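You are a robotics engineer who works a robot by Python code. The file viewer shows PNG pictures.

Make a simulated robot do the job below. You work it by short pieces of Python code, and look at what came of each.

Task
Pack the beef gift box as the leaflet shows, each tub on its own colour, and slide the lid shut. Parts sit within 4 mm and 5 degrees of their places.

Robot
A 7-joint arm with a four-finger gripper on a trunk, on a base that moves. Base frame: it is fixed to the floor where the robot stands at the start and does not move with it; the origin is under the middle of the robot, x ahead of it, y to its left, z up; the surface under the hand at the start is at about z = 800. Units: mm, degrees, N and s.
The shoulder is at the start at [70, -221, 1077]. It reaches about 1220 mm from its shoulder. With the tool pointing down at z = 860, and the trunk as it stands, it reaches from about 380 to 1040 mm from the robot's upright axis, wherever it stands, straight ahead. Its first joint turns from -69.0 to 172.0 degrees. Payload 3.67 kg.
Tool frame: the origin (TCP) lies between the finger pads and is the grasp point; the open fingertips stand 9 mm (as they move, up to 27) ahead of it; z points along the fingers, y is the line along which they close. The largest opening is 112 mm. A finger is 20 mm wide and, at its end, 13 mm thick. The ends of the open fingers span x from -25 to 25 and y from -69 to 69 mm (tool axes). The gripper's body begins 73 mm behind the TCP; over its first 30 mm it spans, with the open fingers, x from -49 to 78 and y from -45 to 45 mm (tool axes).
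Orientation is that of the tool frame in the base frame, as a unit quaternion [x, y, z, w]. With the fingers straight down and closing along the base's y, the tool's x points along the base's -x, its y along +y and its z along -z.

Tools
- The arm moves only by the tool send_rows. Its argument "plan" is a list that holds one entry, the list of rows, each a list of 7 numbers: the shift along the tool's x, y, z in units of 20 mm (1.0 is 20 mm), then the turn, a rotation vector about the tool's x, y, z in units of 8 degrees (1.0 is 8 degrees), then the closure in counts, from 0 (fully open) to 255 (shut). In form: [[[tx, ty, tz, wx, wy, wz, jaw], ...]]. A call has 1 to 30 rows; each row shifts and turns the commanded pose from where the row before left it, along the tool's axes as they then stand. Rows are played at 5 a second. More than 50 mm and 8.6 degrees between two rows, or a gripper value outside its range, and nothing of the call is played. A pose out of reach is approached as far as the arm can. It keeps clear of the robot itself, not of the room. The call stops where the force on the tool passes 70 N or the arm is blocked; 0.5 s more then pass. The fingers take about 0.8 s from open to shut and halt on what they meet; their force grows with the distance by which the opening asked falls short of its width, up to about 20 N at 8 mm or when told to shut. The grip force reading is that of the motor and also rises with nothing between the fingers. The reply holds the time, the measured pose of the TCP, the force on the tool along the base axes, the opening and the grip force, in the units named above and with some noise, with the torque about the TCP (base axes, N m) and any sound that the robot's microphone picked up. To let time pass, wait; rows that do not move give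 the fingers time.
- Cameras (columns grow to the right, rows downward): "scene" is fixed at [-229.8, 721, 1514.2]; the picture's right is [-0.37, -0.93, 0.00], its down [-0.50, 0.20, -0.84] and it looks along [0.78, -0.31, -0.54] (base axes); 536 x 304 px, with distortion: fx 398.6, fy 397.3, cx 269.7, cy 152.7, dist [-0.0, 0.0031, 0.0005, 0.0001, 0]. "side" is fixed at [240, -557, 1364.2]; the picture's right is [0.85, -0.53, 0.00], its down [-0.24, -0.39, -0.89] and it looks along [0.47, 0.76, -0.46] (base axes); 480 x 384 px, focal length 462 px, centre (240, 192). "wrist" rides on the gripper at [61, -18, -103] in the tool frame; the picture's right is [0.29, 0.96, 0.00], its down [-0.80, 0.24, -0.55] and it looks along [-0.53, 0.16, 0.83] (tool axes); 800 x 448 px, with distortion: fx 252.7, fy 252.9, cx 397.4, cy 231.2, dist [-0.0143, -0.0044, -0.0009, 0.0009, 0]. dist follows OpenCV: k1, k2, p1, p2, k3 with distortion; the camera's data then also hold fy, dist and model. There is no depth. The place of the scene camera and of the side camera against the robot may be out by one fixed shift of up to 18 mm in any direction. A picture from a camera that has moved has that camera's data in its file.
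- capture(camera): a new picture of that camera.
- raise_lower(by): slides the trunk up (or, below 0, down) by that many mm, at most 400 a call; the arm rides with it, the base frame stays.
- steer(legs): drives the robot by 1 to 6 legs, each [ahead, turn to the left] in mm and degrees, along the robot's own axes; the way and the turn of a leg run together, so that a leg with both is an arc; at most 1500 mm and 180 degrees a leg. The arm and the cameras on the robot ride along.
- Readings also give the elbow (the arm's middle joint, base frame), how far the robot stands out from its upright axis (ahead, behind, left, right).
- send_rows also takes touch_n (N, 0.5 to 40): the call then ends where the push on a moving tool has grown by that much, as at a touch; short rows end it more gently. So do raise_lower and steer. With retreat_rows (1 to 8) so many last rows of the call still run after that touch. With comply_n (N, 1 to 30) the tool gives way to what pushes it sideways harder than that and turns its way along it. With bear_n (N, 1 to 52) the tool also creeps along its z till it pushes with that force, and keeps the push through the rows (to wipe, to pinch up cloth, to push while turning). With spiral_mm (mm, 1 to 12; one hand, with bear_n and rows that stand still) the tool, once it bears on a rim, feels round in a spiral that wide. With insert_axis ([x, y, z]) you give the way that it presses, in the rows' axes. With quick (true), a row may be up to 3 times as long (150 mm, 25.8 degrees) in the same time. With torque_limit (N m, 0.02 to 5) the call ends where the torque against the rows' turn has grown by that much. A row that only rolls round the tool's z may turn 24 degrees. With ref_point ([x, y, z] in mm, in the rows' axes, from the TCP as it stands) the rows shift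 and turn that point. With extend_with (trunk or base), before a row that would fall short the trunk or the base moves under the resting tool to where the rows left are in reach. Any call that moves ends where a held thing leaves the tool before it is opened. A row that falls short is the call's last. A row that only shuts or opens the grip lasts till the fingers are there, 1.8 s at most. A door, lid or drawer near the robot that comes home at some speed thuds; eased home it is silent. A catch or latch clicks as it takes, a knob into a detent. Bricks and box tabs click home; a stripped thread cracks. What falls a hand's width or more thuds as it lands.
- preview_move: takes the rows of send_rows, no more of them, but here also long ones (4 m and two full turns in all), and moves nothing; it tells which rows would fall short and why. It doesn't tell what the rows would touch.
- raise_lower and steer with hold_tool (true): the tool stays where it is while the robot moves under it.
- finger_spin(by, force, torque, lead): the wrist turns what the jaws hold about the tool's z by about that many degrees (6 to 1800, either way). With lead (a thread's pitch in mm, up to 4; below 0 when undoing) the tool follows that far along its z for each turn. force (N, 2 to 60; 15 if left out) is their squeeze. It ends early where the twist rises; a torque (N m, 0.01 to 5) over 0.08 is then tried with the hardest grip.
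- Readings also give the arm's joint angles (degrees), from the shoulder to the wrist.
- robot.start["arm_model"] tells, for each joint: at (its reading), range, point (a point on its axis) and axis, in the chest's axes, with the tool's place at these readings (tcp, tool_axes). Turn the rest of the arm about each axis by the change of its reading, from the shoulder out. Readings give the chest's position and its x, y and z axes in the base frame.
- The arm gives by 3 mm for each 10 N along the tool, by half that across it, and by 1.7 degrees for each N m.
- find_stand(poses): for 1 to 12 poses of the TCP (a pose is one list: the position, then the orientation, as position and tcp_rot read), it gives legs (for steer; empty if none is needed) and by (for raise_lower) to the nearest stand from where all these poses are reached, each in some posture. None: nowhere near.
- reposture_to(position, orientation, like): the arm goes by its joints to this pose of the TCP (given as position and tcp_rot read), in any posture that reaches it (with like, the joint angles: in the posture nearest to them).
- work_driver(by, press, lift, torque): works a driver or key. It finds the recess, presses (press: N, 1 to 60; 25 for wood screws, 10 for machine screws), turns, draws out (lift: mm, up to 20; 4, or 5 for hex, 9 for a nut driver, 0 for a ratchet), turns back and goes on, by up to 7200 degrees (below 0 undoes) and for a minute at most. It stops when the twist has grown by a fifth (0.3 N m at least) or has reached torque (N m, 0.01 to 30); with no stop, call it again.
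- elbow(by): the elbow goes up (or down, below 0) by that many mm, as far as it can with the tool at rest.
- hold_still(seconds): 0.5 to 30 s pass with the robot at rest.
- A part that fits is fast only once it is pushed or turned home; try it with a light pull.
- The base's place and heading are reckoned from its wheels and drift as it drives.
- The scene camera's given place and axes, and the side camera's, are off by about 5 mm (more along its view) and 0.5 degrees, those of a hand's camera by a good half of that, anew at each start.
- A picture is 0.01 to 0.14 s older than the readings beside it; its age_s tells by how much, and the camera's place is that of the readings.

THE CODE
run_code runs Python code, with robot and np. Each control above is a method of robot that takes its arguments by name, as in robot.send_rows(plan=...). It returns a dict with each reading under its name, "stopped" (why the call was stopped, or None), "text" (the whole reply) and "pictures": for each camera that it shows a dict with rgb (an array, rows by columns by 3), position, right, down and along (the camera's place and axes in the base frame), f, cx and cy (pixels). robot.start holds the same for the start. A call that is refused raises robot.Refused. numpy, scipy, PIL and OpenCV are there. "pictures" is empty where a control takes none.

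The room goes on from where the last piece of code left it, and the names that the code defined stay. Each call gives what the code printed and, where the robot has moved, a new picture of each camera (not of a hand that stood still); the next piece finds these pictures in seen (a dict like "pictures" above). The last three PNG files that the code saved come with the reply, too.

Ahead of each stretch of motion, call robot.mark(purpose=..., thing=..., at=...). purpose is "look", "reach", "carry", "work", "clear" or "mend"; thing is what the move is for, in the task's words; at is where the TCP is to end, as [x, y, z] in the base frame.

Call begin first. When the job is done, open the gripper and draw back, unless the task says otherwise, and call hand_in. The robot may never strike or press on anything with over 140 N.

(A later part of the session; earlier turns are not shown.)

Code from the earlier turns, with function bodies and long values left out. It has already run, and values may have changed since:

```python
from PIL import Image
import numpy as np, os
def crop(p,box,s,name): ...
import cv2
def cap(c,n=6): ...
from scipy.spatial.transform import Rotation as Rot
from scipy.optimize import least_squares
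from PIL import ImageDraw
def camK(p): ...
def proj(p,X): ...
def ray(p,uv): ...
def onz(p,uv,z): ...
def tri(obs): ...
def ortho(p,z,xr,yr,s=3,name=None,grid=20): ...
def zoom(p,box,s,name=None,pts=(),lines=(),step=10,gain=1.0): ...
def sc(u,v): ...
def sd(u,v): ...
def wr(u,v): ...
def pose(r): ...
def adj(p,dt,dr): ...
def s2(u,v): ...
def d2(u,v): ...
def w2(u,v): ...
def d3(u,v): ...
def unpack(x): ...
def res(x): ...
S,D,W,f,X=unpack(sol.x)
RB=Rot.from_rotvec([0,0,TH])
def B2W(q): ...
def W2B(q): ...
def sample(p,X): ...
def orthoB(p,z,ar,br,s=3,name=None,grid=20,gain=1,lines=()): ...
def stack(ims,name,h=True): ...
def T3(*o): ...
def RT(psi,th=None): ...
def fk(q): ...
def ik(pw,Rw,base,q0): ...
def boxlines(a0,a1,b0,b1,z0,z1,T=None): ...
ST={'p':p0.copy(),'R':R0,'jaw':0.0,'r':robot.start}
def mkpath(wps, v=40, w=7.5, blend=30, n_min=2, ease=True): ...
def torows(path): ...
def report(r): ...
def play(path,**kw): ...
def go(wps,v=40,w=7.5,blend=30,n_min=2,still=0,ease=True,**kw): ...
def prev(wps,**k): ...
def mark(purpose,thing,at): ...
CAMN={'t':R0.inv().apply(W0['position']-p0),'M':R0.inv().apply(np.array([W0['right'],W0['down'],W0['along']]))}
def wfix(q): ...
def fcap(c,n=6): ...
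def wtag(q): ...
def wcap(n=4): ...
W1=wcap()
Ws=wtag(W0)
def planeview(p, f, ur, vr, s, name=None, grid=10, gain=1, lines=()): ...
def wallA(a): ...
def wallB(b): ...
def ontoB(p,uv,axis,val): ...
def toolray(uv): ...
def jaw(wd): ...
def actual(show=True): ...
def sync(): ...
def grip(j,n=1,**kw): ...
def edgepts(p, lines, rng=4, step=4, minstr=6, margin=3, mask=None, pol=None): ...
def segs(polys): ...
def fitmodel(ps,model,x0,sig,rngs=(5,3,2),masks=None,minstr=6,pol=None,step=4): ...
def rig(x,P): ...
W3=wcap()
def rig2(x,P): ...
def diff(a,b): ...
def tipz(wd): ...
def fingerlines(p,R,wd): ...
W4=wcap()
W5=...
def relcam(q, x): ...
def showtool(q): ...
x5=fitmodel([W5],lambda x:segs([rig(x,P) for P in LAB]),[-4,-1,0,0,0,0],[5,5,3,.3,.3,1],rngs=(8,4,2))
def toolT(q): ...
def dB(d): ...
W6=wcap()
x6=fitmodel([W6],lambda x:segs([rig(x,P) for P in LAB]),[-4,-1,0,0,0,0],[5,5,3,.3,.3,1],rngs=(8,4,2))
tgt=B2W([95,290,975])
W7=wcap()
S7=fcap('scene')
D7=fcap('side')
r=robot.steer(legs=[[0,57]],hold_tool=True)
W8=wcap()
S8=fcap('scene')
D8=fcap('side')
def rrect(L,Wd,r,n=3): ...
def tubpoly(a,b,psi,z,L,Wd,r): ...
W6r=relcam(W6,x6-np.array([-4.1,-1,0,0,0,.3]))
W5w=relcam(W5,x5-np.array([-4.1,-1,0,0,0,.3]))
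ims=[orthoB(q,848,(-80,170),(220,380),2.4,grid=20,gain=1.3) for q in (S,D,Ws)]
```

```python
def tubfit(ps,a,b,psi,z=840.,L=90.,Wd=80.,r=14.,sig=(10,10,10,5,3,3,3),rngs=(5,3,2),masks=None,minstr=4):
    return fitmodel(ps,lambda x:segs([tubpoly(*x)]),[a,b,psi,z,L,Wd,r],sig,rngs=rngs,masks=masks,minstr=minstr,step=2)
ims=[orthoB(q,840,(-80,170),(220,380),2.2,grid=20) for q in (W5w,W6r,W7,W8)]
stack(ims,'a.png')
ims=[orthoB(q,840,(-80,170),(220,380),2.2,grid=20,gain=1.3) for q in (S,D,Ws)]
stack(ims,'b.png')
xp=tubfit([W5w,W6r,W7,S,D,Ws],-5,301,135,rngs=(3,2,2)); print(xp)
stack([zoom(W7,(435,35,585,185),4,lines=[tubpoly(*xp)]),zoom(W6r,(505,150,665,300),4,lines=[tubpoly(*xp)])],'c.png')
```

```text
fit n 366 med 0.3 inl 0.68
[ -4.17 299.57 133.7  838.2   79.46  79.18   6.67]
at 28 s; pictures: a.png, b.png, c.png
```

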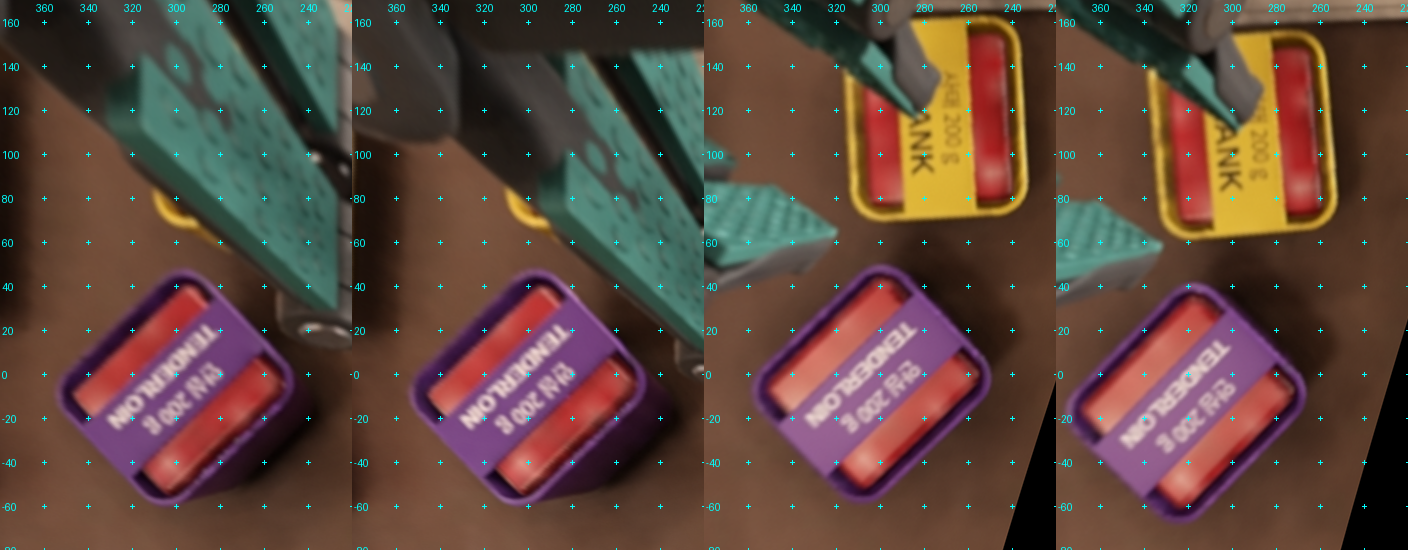

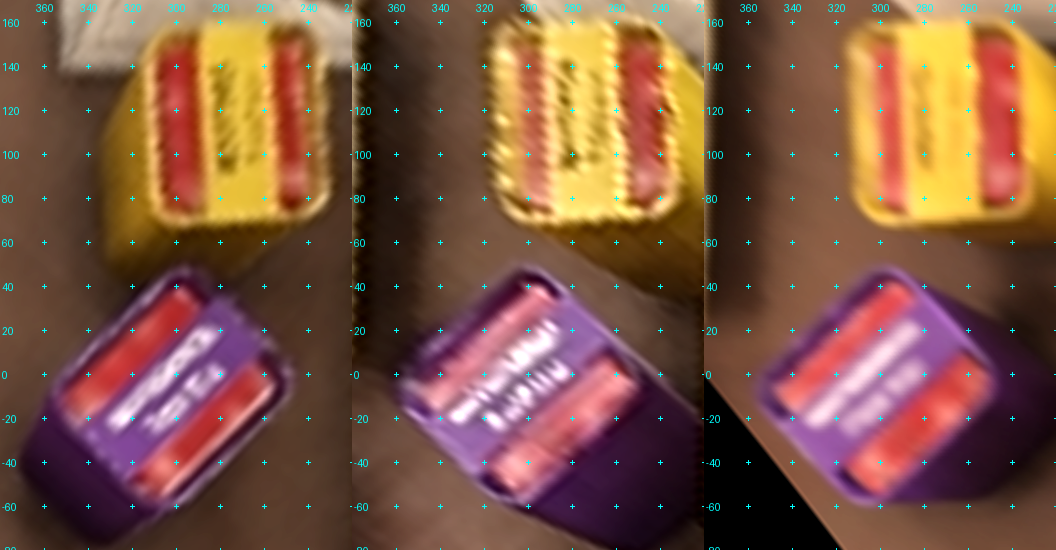

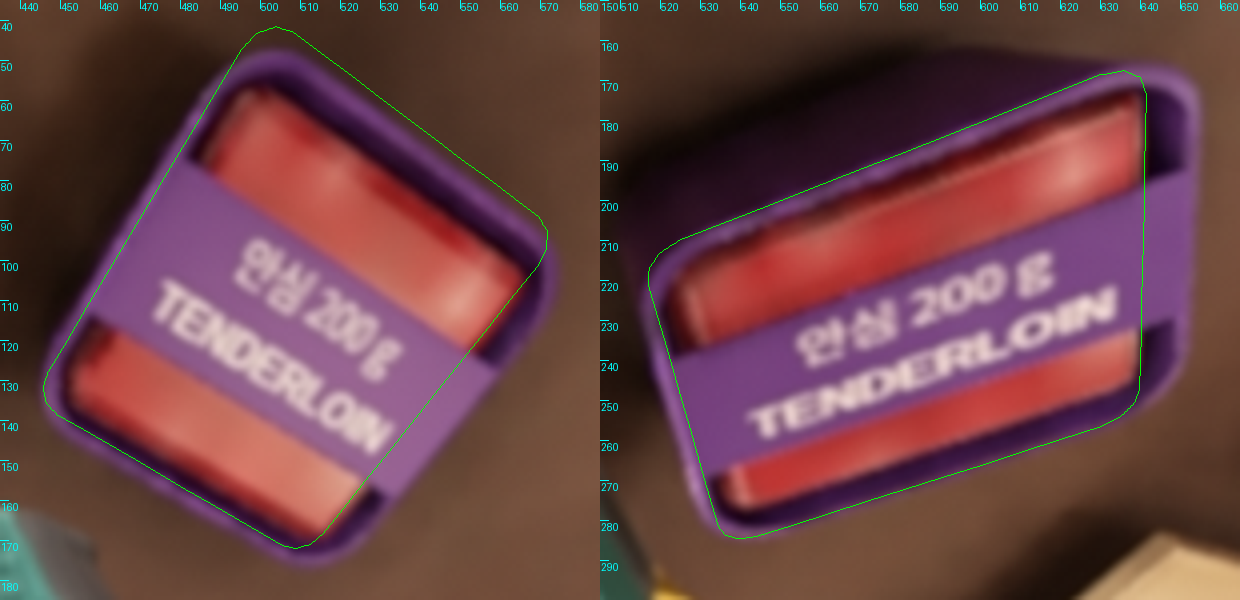

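```python
from scipy.spatial import ConvexHull
HUE={'purple':(125,160,70),'blue':(100,125,80),'green':(45,85,60),'yellow':(17,32,130),'red':(172,186,150)}
def tubmask(p,col,a,b,z=841,rad=75):
    hsv=cv2.cvtColor(cv2.GaussianBlur(p['rgb'],(0,0),0.5),cv2.COLOR_RGB2HSV).astype(int); h,s,v=hsv[...,0],hsv[...,1],hsv[...,2]
    if col=='white': m=(s<60)&(v>90)
    else:
        h0,h1,s0=HUE[col]; m=(((h>=h0)&(h<=h1))|((h+180>=h0)&(h+180<=h1)))&(s>s0)&(v>15)
    t=np.linspace(0,2*np.pi,24); C=np.concatenate([B2W(np.c_[a+rad*np.cos(t),b+rad*np.sin(t),np.full(24,zz)]) for zz in(z,z-39)])
    roi=np.zeros(m.shape,np.uint8); cv2.fillConvexPoly(roi,cv2.convexHull(proj(p,C).astype(np.int32)),1)
    m=(m&(roi>0)).astype(np.uint8); m=cv2.morphologyEx(m,cv2.MORPH_OPEN,np.ones((2,2),np.uint8),anchor=(0,0)) if False else m
    n,lab,st,_=cv2.connectedComponentsWithStats(m); k=1+np.argmax(st[1:,4]); return lab==k
def hullpts(m,step=2):
    ys,xs=np.nonzero(m); P=np.concatenate([np.c_[xs+dx,ys+dy] for dx,dy in((.5,.15),(.15,.5),(.85,.5),(.5,.85))]); Hh=P[ConvexHull(P).vertices]; Hh=np.r_[Hh,Hh[:1]]
    s=np.r_[0,np.cumsum(np.linalg.norm(np.diff(Hh,axis=0),axis=1))]; ss=np.arange(0,s[-1],step)
    Q=np.c_[np.interp(ss,s,Hh[:,0]),np.interp(ss,s,Hh[:,1])]
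    dt=cv2.distanceTransform((~m).astype(np.uint8),cv2.DIST_L2,3); Hh_,Ww=m.shape
    ok=(Q[:,0]>2)&(Q[:,0]<Ww-2)&(Q[:,1]>2)&(Q[:,1]<Hh_-2); Q=Q[ok]
    return Q[dt[Q[:,1].astype(int),Q[:,0].astype(int)]<=1.5]
def tubsil(p,a,b,psi,z,L,Wd,r,tp,h=39):
    P=rrect(L,Wd,r,6)[:-1]; Q=rrect(L-2*tp,Wd-2*tp,max(r-tp/2,2),6)[:-1]
    Y=np.r_[np.c_[P,np.zeros(len(P))],np.c_[P,np.full(len(P),-2.)],np.c_[Q,np.full(len(Q),-h)]]
    return proj(p,B2W(Rot.from_rotvec([0,0,np.radians(psi)]).apply(Y)+[a,b,z]))
def sdist(U,Q):
    eq=ConvexHull(U).equations; return (Q@eq[:,:2].T+eq[:,2]).max(1)
def silfit(ps,col,x0,sig,show=None):
    Qs=[hullpts(tubmask(p,col,x0[0],x0[1],x0[3])) for p in ps]; x0=np.array(x0,float)
    f=lambda x:np.concatenate([(x-x0)/np.array(sig)*.5]+[sdist(tubsil(p,*x),Q) for p,Q in zip(ps,Qs)])
    s=least_squares(f,x0,loss='soft_l1',f_scale=1); s=least_squares(f,s.x,loss='cauchy',f_scale=.6)
    rr=s.fun[len(x0):]; print(col,s.x,'n',len(rr),'med',np.median(abs(rr)).round(2),'inl',(abs(rr)<1).mean().round(2))
    if show:
        ims=[]
        for p,Q in zip(ps,Qs):
            U=tubsil(p,*s.x); c=U.mean(0); hw=int(np.ptp(U,axis=0).max()/2+8); box=(int(c[0])-hw,int(c[1])-hw,int(c[0])+hw,int(c[1])+hw); sc_=min(480,1500//len(ps))/(2*hw)
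            im=zoom(p,box,sc_,step=0); d=ImageDraw.Draw(im); Hh=U[ConvexHull(U).vertices]; Hh=np.r_[Hh,Hh[:1]]
            d.line([tuple(q) for q in (Hh-box[:2])*sc_],fill=(0,255,0)); d.line([tuple(q) for q in (np.r_[U[:28],U[:1]]-box[:2])*sc_],fill=(0,255,255))
            for q in (Q-box[:2])*sc_: d.point(tuple(q),fill=(255,255,0))
            ims.append(im)
        stack(ims,show)
    return s.x
xp=silfit([W5w,W6r,W7,S,D,Ws],'purple',[-4,302,134,841,91,80,13,8],[10,10,10,5,5,5,5,5],'a.png')
xb=silfit([S,D,Ws],'blue',[35,-263,110,841,91,80,13,8],[10,10,10,5,5,5,5,5],'b.png')
fx=[10,10,10,.01,.01,.01,.01,.01]
for q,o in((W7,0),(W8,1)):
    silfit([q],'purple',[-4-9*o,302+17*o,134]+list(xp[3:]),fx,'c.png'); silfit([q],'yellow',[116-7*o,273+19*o,93]+list(xp[3:]),fx)
```

```text
purple [ -5.11 303.92 133.73 835.62  82.2   91.94  16.87  20.02] n 718 med 0.44 inl 0.77
blue [  34.78 -263.85  111.47  841.07   81.17   79.67   18.64    7.84] n 117 med 0.41 inl 0.74
purple [ -5.68 304.55 133.55 835.62  82.21  91.95  16.87  20.02] n 191 med 0.32 inl 0.84
yellow [110.37 278.47  92.93 835.62  82.2   91.94  16.87  20.02] n 164 med 0.56 inl 0.51
purple [-14.25 321.18 135.37 835.62  82.21  91.95  16.87  20.02] n 185 med 0.37 inl 0.65
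yellow [102.71 298.58  94.63 835.62  82.2   91.94  16.87  20.02] n 160 med 0.53 inl 0.52
at 28 s; pictures: a.png, b.png, c.png
```

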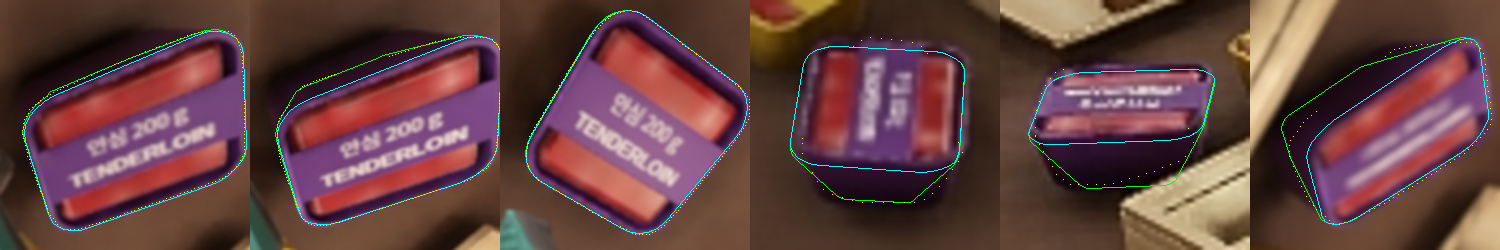

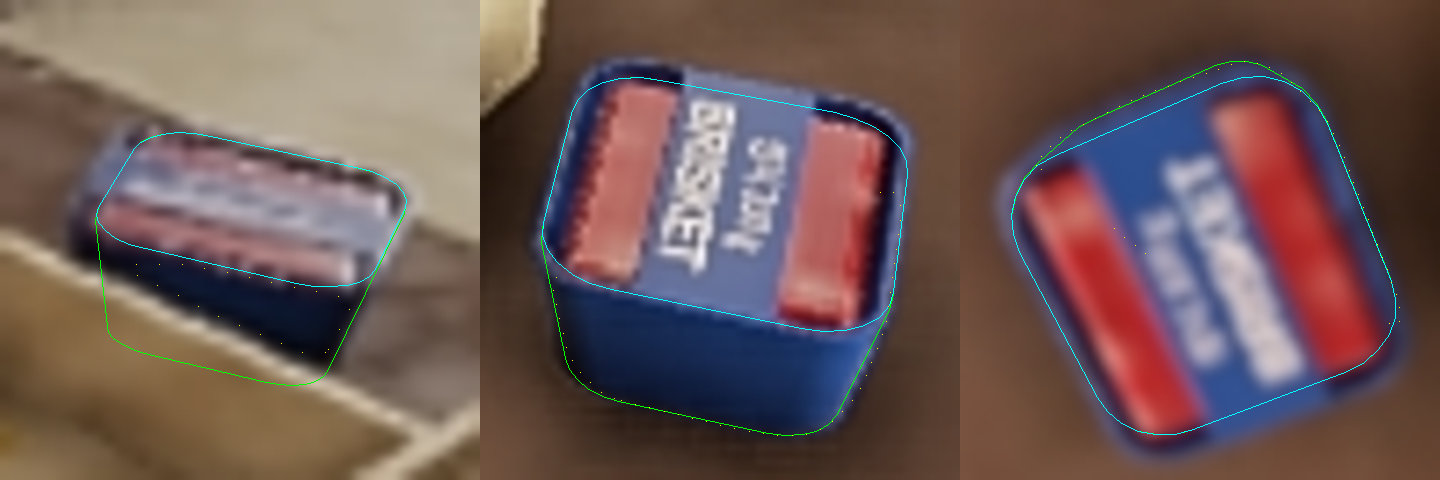

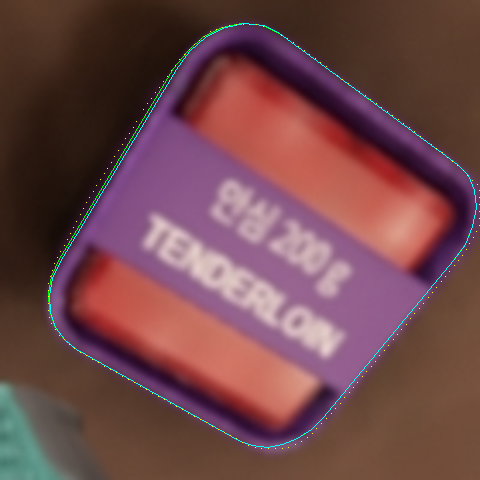

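```python
G={'R':Rot.from_rotvec([0,0,np.radians(-1.72)])}
G['t']=B2W([-5.68,304.55,0])-G['R'].apply(B2W([-14.25,321.18,0]))
print(G['t'])
def g(P): return G['R'].apply(P)+G['t']
def ginv(P): return G['R'].inv().apply(np.asarray(P)-G['t'])
def pose(r): return g(np.array(r['position'],float)),G['R']*Rot.from_quat(r['tcp_rot'])
def wtag(q):
    q=dict(q); R=Rot.align_vectors(np.array([q['right'],q['down'],q['along']]),CAMN['M'])[0]
    q['tp']=g(np.array(q['position'])-R.apply(CAMN['t'])); q['tR']=G['R']*R; return wfix(q)
def mark(purpose,thing,at): robot.mark(purpose=purpose,thing=thing,at=[float(round(x,1)) for x in ginv(at)])
def report(r):
    p,R=pose(r); e=(R*ST['R'].inv()).as_rotvec(); Q=RB.inv()*G['R']
    print('t',r['time_s'],'B',W2B(p),'err',RB.inv().apply(p-ST['p']),'rot',np.degrees(RB.inv().apply(e)),'F',Q.apply(r['force']),'T',Q.apply(r['wrist_torque']),'w',r['width'],'ff',r['finger_force'],'stop',r['stopped'],'meanF',Q.apply(r['mean force']) if 'mean force' in r else '')
    extra=[l for l in r['text'].split('\n') if l.split(':')[0] not in('time_s','position','tcp_rot','force','wrist_torque','width','finger_force','elbow','trunk travel left (down, up)','robot x, y, heading','stands out','chest position','chest axes','mean force',"joints allow a turn about the tool's z of")]
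    print('   ',' | '.join(extra))
def sync():
    p1,R1=actual(False); p2,R2=pose(ST['r']); ST['p']=(p1+p2)/2; ST['R']=Rot.concatenate([R1,R2]).mean()
sync(); actual()
tgt=B2W([265,526.5,915])
wps=[(B2W([215,480,955]),RT(85),jaw(30)),(tgt,RT(90),jaw(28))]
prev(wps); prev([(B2W([354,526.5,915]),RT(90),jaw(28))]);prev([(B2W([354,526.5,850]),RT(90),jaw(28))])
mark('reach','cross divider',tgt)
r=go(wps,v=40,blend=40); actual()
W9=wcap(); S9=fcap('scene')
Image.fromarray(W9['rgb']).resize((1600,896),Image.BICUBIC).save('a.png')
orthoB(W9,845,(230,380),(360,700),4.5,'b.png',grid=10)
```

```text
[1.07 1.79 0.  ]
ACT B [ 99.13 283.73 976.57] psi 54.64 z lean(a,b) deg [-0.19  0.13] vs cmd [-0.07  0.23  1.39] [-0.08 -0.01 -0.02]
10 every row is in reach
11 every row is in reach
11 every row is in reach
t 30.3 B [265.42 524.09 914.7 ] err [ 0.42 -2.41 -0.3 ] rot [-0.36  0.31 -0.  ] F [-0.67 -0.07  0.  ] T [0.01 0.02 0.  ] w 28.2 ff 0.0 stop None meanF 
    joint angles: [115.0, 18.0, 42.7, 61.5, -48.4, -71.9, -26.3]
ACT B [264.97 527.55 915.35] psi 89.93 z lean(a,b) deg [-0.13 -0.08] vs cmd [-0.03  1.05  0.35] [-0.08  0.13 -0.07]
at 30 s; pictures: scene, wrist, side, a.png, b.png
```

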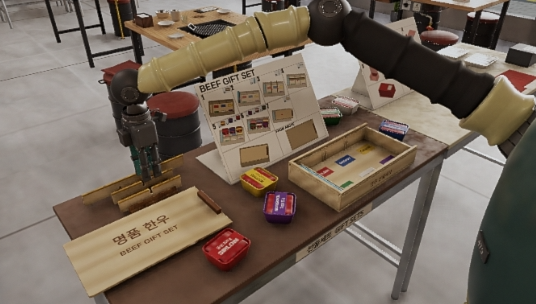

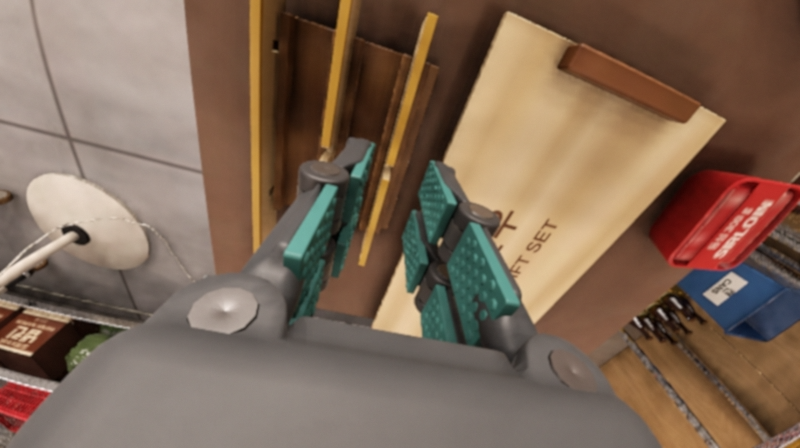

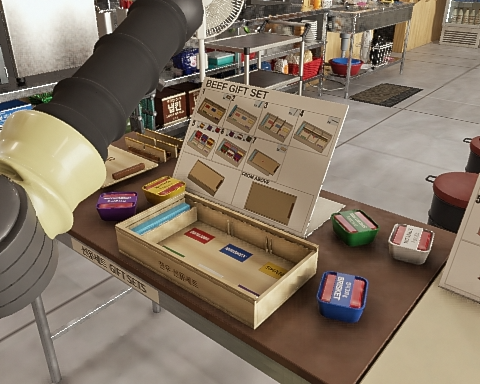

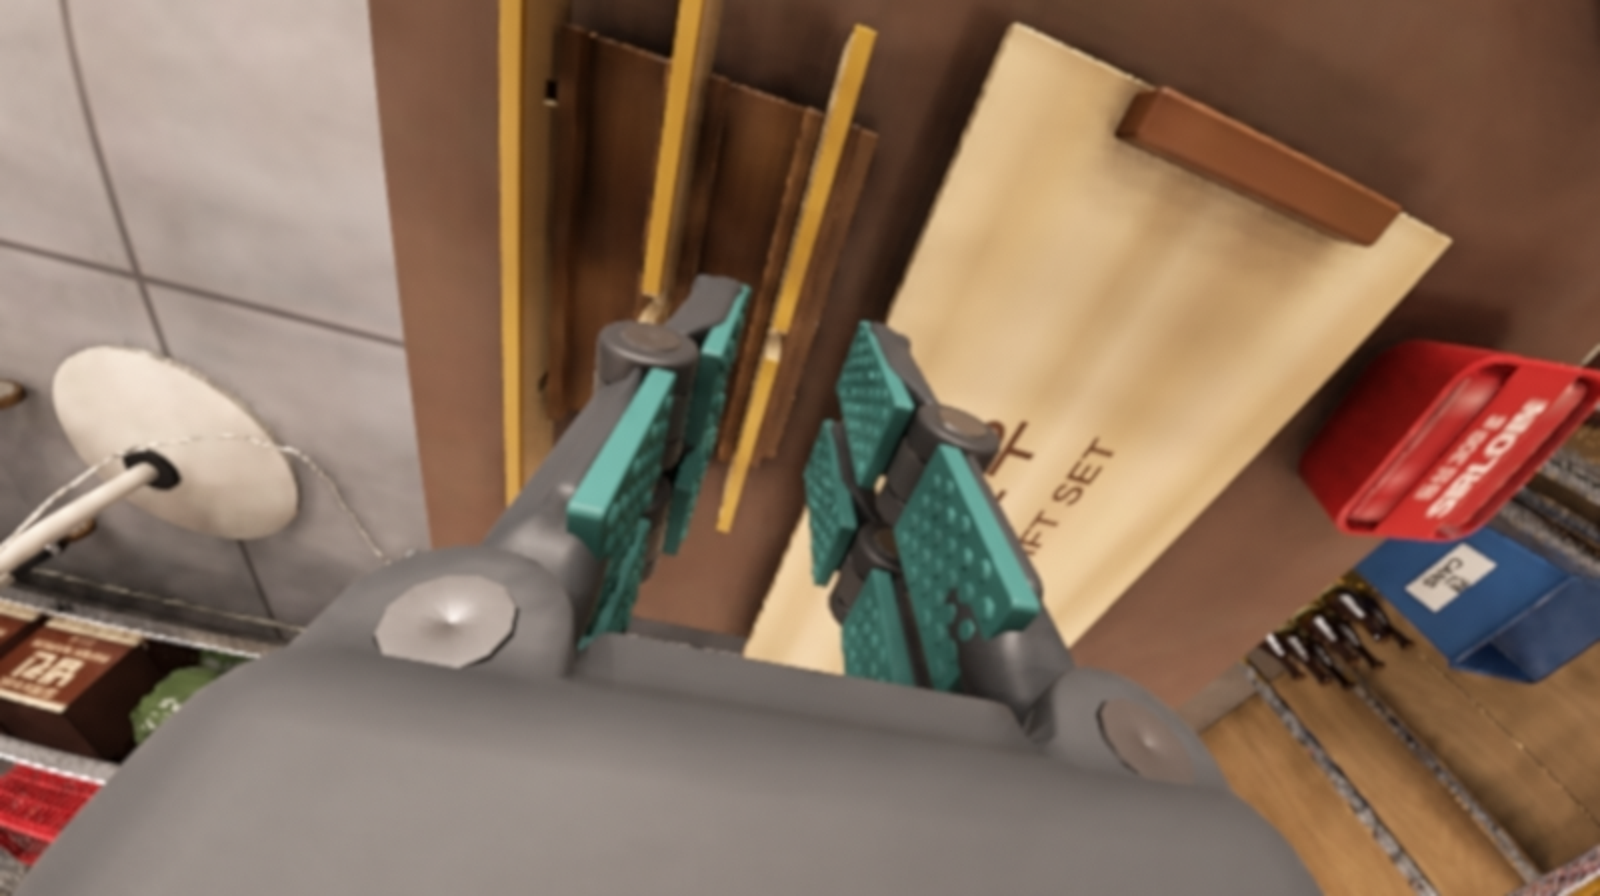

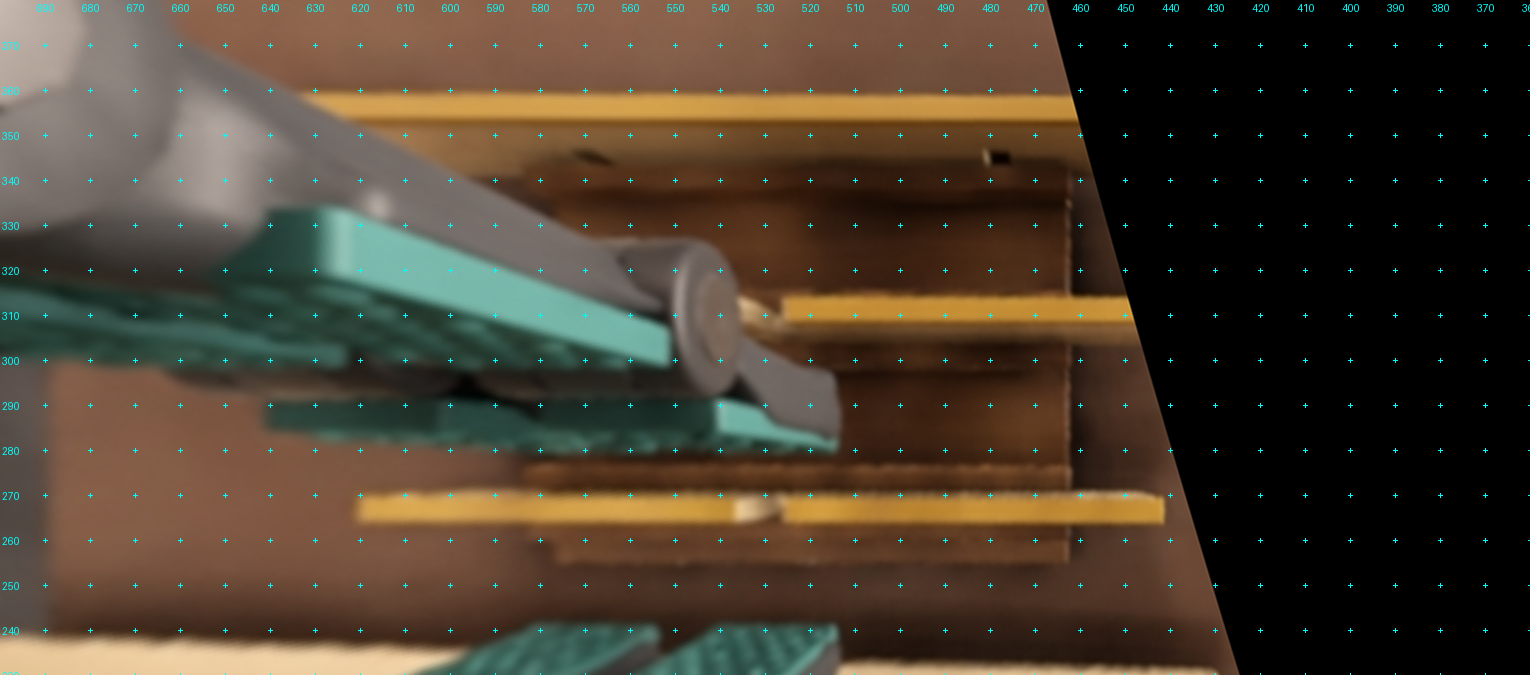

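```python
def psi_of(R):
    y=RB.inv().apply(R.apply([0,1,0])); return np.degrees(np.arctan2(-y[0],y[1]))
def Rz(d): return Rot.from_rotvec([0,0,np.radians(d)])
def rel(q,tb,psi):
    # commanded pose that brings the tool, as seen in picture q, to box-frame point tb
    dp=(psi-psi_of(q['tR'])+180)%360-180
    return ST['p']+RB.apply(np.array(tb,float)-W2B(q['tp'])),Rz(dp)*ST['R']
tp,tR=rel(W9,[267,531,856],89.9)
mark('reach','cross divider',tp)
r=go([(tp+[0,0,25],tR,jaw(24))],v=20,ease=False) if False else None
r=go([(tp+[0,0,35],tR,jaw(24)),(tp,tR,jaw(24))],v=10,blend=8,touch_n=5); actual()
W10=wcap()
orthoB(W10,845,(245,290),(430,640),7,'b.png',grid=10)
```

```text
t 34.0 B [265.77 531.55 854.5 ] err [-1.26  1.6  -1.15] rot [ 0.16 -0.03 -0.06] F [0.26 0.97 0.  ] T [ 0.02 -0.01  0.01] w 24.4 ff 0.0 stop None meanF 
    joint angles: [111.4, 17.6, 42.1, 61.5, -49.5, -67.7, -25.8]
ACT B [266.49 529.9  856.72] psi 89.97 z lean(a,b) deg [0.03 0.31] vs cmd [-0.54 -0.06  1.07] [ 0.31 -0.03  0.01]
at 34 s; pictures: scene, wrist, side, b.png
```

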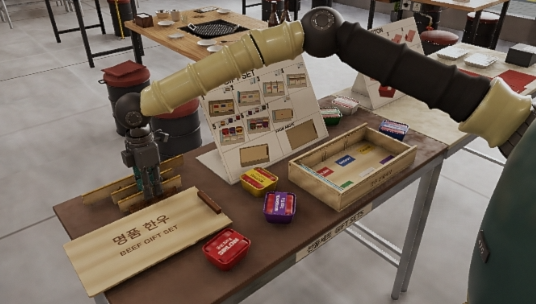

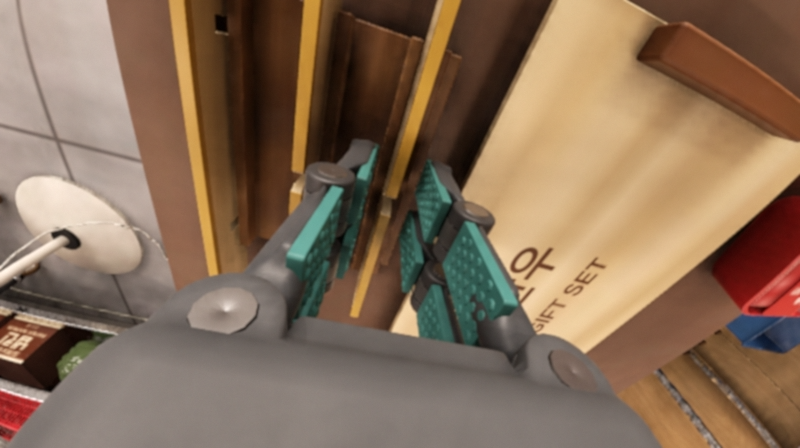

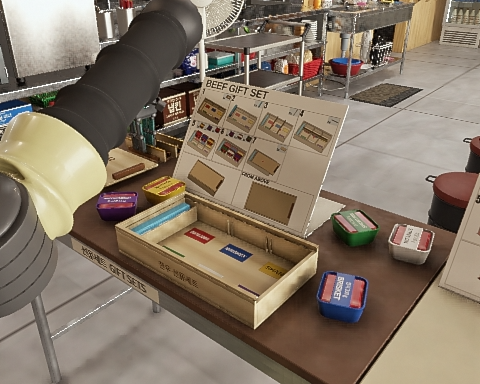

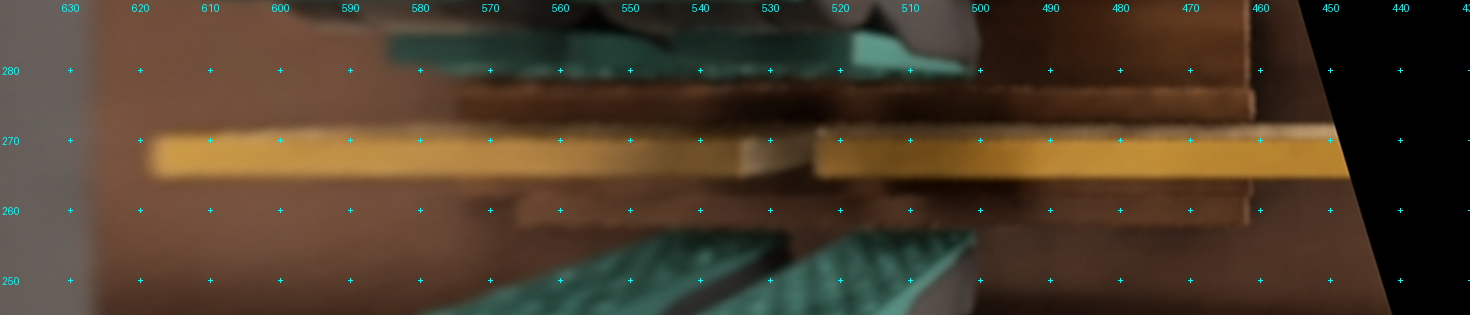

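```python
mark('reach','cross divider',ST['p'])
r=play([(dB([1.0,-0.6,0]),ST['R'],jaw(10)),(dB([1.0,-0.6,0]),ST['R'],255.)])
Wg=wcap(); actual()
if r['width']>2.5:
    tgt=B2W([-4.3,33.2,921])
    mark('carry','cross divider',tgt)
    path=mkpath([(dB([0,0,32]),ST['R'],255)],v=12,ease=True)
    r=go([(dB([0,0,55]),ST['R'],255),(B2W([120,420,945]),RT(65),255),(B2W([0,70,945]),RT(5),255),(tgt,RT(0.1),255)],v=36,w=7,blend=22,still=2)
    actual()
    W11=wcap(); S11=fcap('scene'); D11=fcap('side')
    Image.fromarray(W11['rgb']).resize((1600,896),Image.BICUBIC).save('a.png')
```

```text
t 34.9 B [267.03 530.65 855.7 ] err [-1.    1.29  0.05] rot [ 0.04 -0.25  0.19] F [-0.12 -0.6   0.8 ] T [ 0.09  0.01 -0.01] w 5.5 ff 18.6 stop None meanF 
    joint angles: [111.4, 17.5, 41.9, 61.4, -49.7, -67.6, -25.7]
ACT B [266.83 531.33 855.72] psi 90.04 z lean(a,b) deg [0.33 0.02] vs cmd [-1.19  1.97  0.07] [ 0.02 -0.33  0.08]
t 39.9 B [ -5.31  35.43 920.8 ] err [-1.01  2.23 -0.2 ] rot [-0.3   0.29 -0.21] F [-0.53  0.3   1.1 ] T [-0.01 -0.01  0.  ] w 5.5 ff 18.5 stop None meanF [-0.26 -0.57 -0.37]
    joint angles: [168.6, 17.6, -19.8, 138.1, -27.3, -27.9, 38.7]
ACT B [ -4.03  35.28 921.09] psi -0.03 z lean(a,b) deg [-0.3 -0.3] vs cmd [0.27 2.08 0.09] [-0.3   0.3  -0.13]
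at 40 s; pictures: scene, wrist, side, a.png
```

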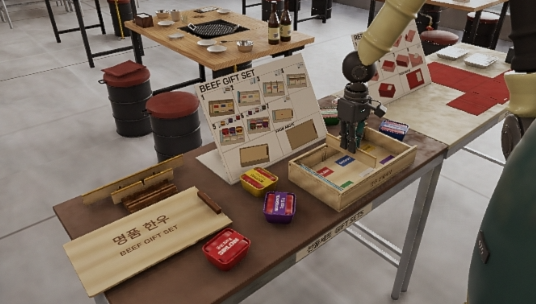

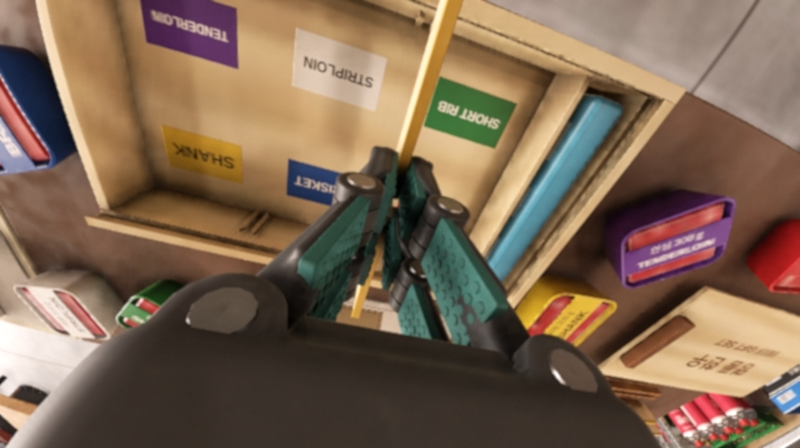

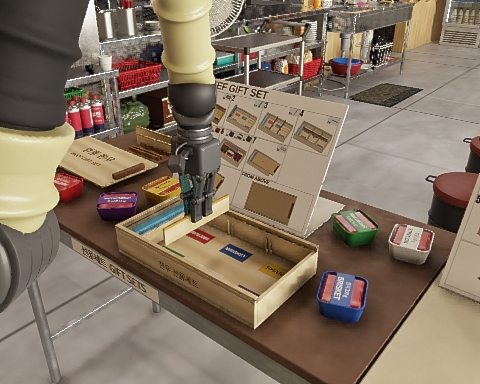

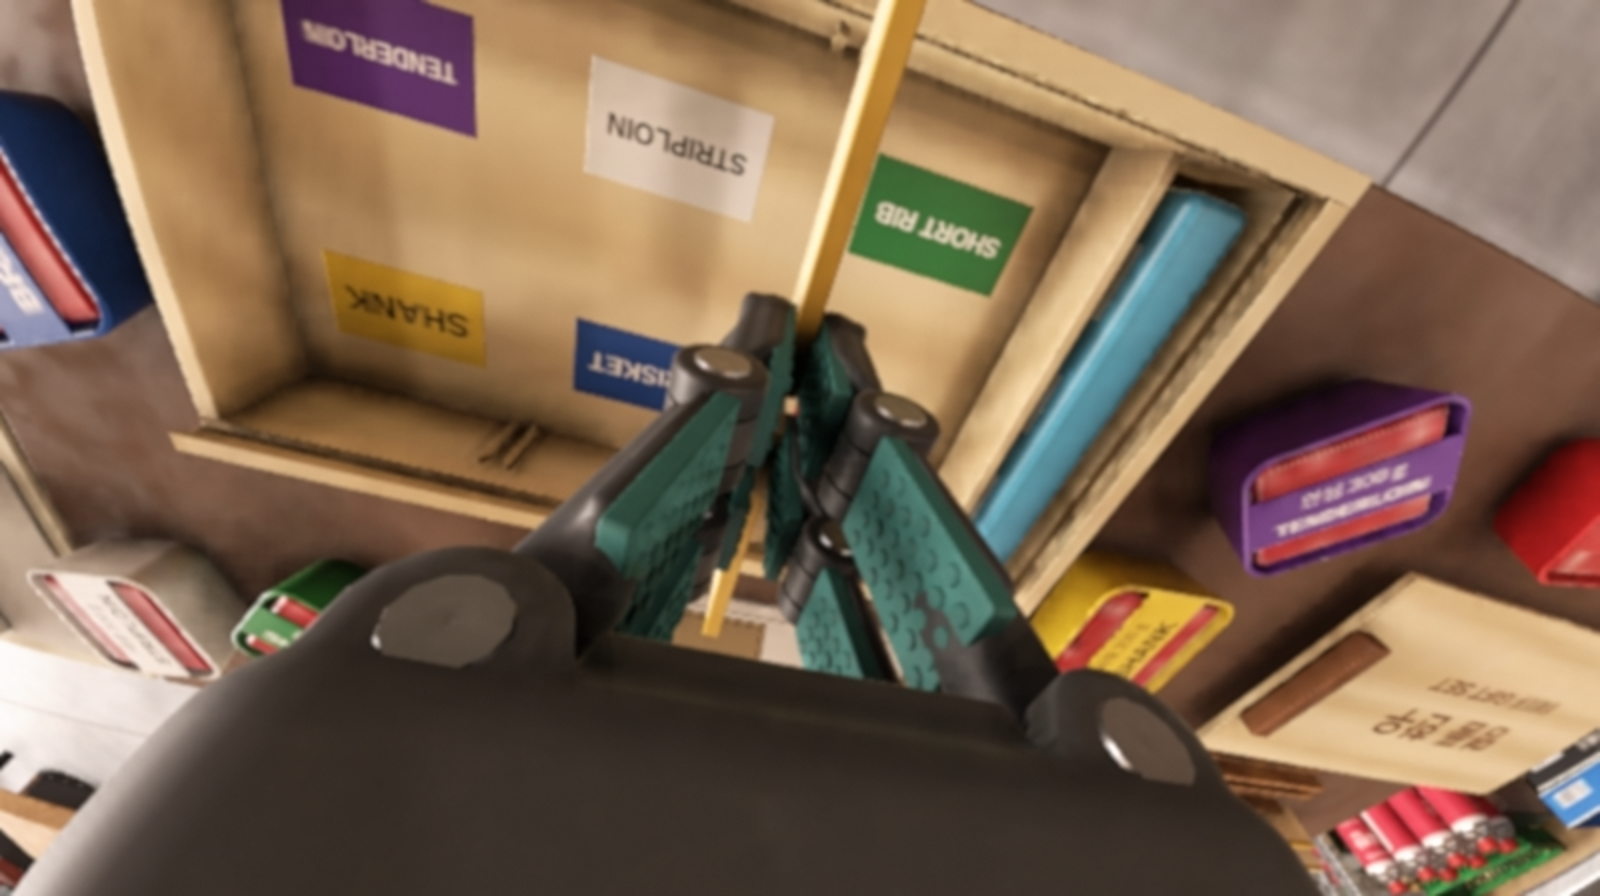

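```python
def gmask(p,extra=()):
    hsv=cv2.cvtColor(cv2.GaussianBlur(p['rgb'],(0,0),1),cv2.COLOR_RGB2HSV).astype(int); h,s,v=hsv[...,0],hsv[...,1],hsv[...,2]
    m=(((s<62)&(v<135))|((h>70)&(h<104)&(s>50))).astype(np.uint8)
    m=cv2.morphologyEx(m,cv2.MORPH_OPEN,np.ones((3,3),np.uint8))
    m[340:,150:600]=1
    n,lab=cv2.connectedComponents(cv2.dilate(m,np.ones((3,3),np.uint8))); m=(lab==lab[400,400]).astype(np.uint8)
    for P in extra: cv2.fillConvexPoly(m,cv2.convexHull(np.round(P).astype(np.int32)),1)
    return cv2.dilate(m,np.ones((9,9),np.uint8))>0
DIM=dict(la=46.2,lb=-17.7,pitch=102.65,hw=17.5,hl=31.5,Ao=98.,Ai=90.3,Bo=178.8,Bi=170.8,Zt=864.4,Zg=852.5)
def boxsegs(d,labels=True):
    P=[]
    if labels:
        P+=[[[a+da*d['hw'],b+db*d['hl'],807] for da,db in((-1,-1),(1,-1),(1,1),(-1,1),(-1,-1))] for a in(d['la'],-d['la']) for b in d['lb']+d['pitch']*np.array([1,0,-1])]
    Ao,Ai,Bo,Bi,Zt,Zg=[d[k] for k in('Ao','Ai','Bo','Bi','Zt','Zg')]
    P+=[[[Ao,-Bo,Zt],[Ao,Bo,Zt],[-Ao,Bo,Zt],[-Ao,-Bo,Zt]],[[Ai,-Bo,Zt],[Ai,Bi,Zt],[-Ai,Bi,Zt],[-Ai,-Bo,Zt]],[[Ai,-Bo,Zg],[-Ai,-Bo,Zg]],[[Ai,-Bi,Zg],[-Ai,-Bi,Zg]]]
    return np.array(segs(P),float)
def rigs(x,Sg): return rig(x,Sg.reshape(-1,3)).reshape(-1,2,3)
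def heldmask(q,x0,x1,hy,z0,z1): return proj(q,[q['tp']+q['tR'].apply([x,y,z]) for x in(x0,x1) for y in(-hy,hy) for z in(z0,z1)])
views=[Ws,W1,W3,W4,W5,W6,W11]; mk=[gmask(q) for q in views[:-1]]+[gmask(W11,[heldmask(W11,-90,90,3,11,47)])]
xs=[fitmodel([q],lambda x:rigs(x,boxsegs(DIM)[:24]),[0 if i<2 else -4,0 if i<2 else -1,0,0,0,0],[4,4,3,.4,.4,1],rngs=(8,4,2),masks=[m]) for i,(q,m) in enumerate(zip(views,mk))]
kd=list(DIM); d0=np.array([DIM[k] for k in kd]); dd=d0.copy(); xs=np.array(xs)
for rng in(3,2,2):
    Sg=boxsegs(dict(zip(kd,dd))); Es=[edgepts(q,rigs(x,Sg),rng,step=4,minstr=5,mask=m) for q,x,m in zip(views,xs,mk)]
    Ar=[[np.array([e[j] for e in E]) for j in range(4)] for E in Es]
    def f(v):
        d=v[:len(kd)]; X_=v[len(kd):].reshape(-1,6); Sg=boxsegs(dict(zip(kd,d))); r=[(d-d0)/np.array([1,1,.3,1,1,1,1,1,1,2,2])*.3,(X_[:,2:5]/[1.3,.25,.25]*.5).ravel()]
        for q,x,(i,fr,uv,n) in zip(views,X_,Ar):
            L=rigs(x,Sg); r.append(((proj(q,L[i,0]+fr[:,None]*(L[i,1]-L[i,0]))-uv)*n).sum(1))
        return np.concatenate(r)
    s=least_squares(f,np.r_[dd,xs.ravel()],loss='cauchy',f_scale=.4); dd=s.x[:len(kd)]; xs=s.x[len(kd):].reshape(-1,6)
print(dict(zip(kd,dd.round(2)))); print(xs); print(np.median(abs(s.fun)))
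DIM2=dict(zip(kd,dd))
W11r=relcam(W11,xs[-1]); showtool(W11r)
zoom(W11r,(20,0,720,330),2.2,'a.png',step=0,lines=rigs(np.zeros(6),boxsegs(DIM2)))
```

```text
fit n 151 med 0.12 inl 0.93
fit n 210 med 0.11 inl 0.9
fit n 193 med 0.16 inl 0.9
fit n 197 med 0.17 inl 0.88
fit n 263 med 0.16 inl 0.87
fit n 261 med 0.28 inl 0.84
fit n 254 med 0.28 inl 0.85
{'la': np.float64(46.25), 'lb': np.float64(-18.22), 'pitch': np.float64(102.65), 'hw': np.float64(17.74), 'hl': np.float64(31.66), 'Ao': np.float64(97.9), 'Ai': np.float64(89.67), 'Bo': np.float64(177.83), 'Bi': np.float64(169.85), 'Zt': np.float64(865.32), 'Zg': np.float64(852.83)}
[[ 0.23 -0.69 -0.02  0.04  0.05 -0.06]
 [ 1.23  1.25  0.4   0.06  0.09 -0.11]
 [-1.98 -0.14 -2.74 -0.03  0.28  0.18]
 [-2.64  0.54 -1.34 -0.    0.4   0.11]
 [-4.62  0.27  1.12  0.03  0.15  0.23]
 [-2.86  0.49 -0.8   0.07  0.2   0.3 ]
 [-1.31  0.36 -0.58 -0.13  0.21  0.21]]
0.1566084426491125
tool in box frame [ -2.92  34.72 921.73] psi -0.25 lean [-0.1  -0.17]
at 40 s; pictures: a.png
```

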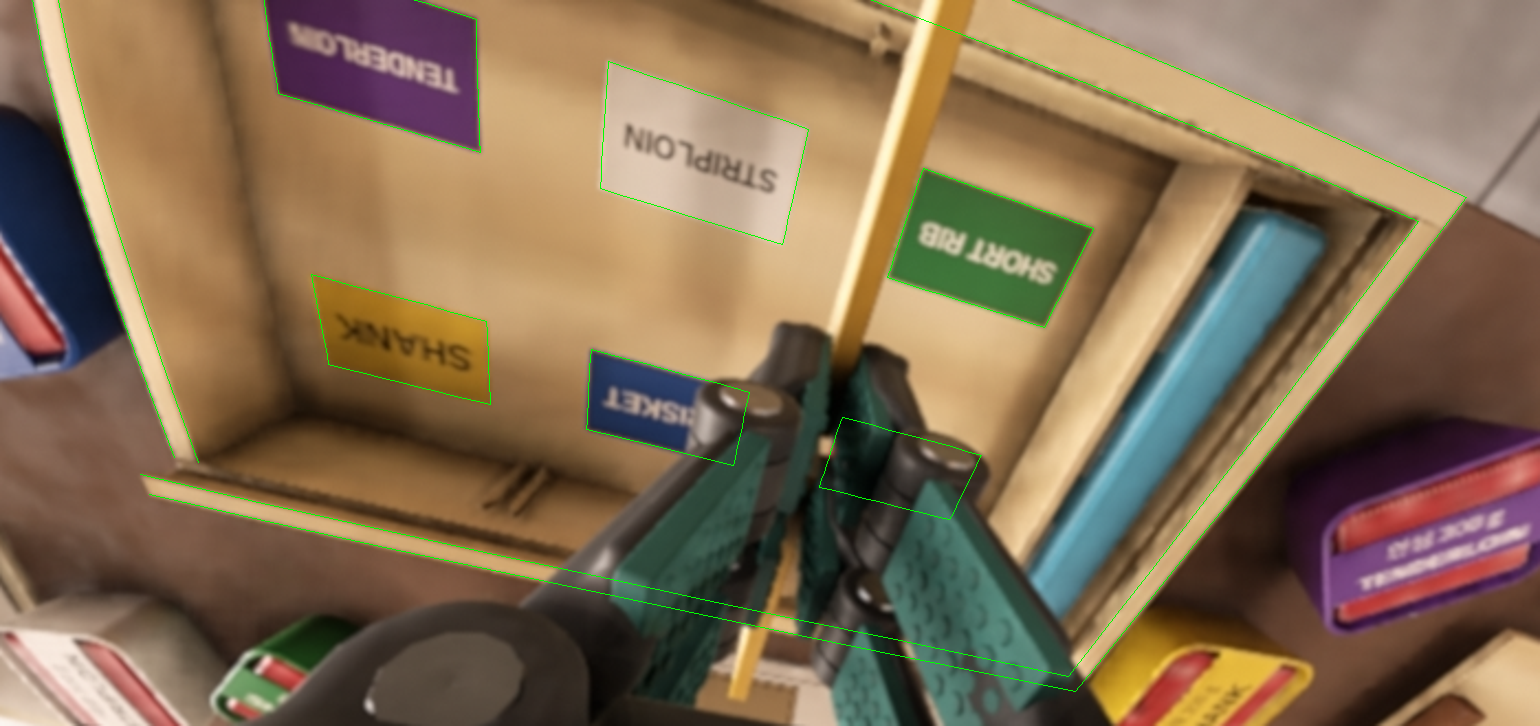

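```python
DIM=DIM2
def toolplane(q,z): return lambda u,v: q['tp']+q['tR'].apply(np.c_[u,v,np.full_like(u,z)])
ims=[planeview(q,toolplane(q,11),(-100,90),(-12,12),8,grid=10) for q in (W10,Wg,W11)]
stack(ims,'a.png',h=False)
L=boxlines(-88.6,90.4,-2.75,2.75,11,47,T=toolT(W11))
stack([zoom(D11,(150,180,250,255),7.5),zoom(D11,(150,180,250,255),7.5,lines=L)],'b.png')
W1r=relcam(W1,xs[1]);W3r=relcam(W3,xs[2]);W4r=relcam(W4,xs[3]);W5r=relcam(W5,xs[4]);W6r=relcam(W6,xs[5])
ims=[planeview(q,wallA(-88),(60,-100),(800,870),4.5) for q in (W1r,W3r,W4r)]+[planeview(q,wallA(88),(60,-100),(800,870),4.5) for q in (W5r,W6r,W11r)]
stack([stack(ims[:3],'/tmp/x.png',h=False),stack(ims[3:],'/tmp/x.png',h=False)],'c.png')
```

```text
at 40 s; pictures: b.png, x.png, c.png
```

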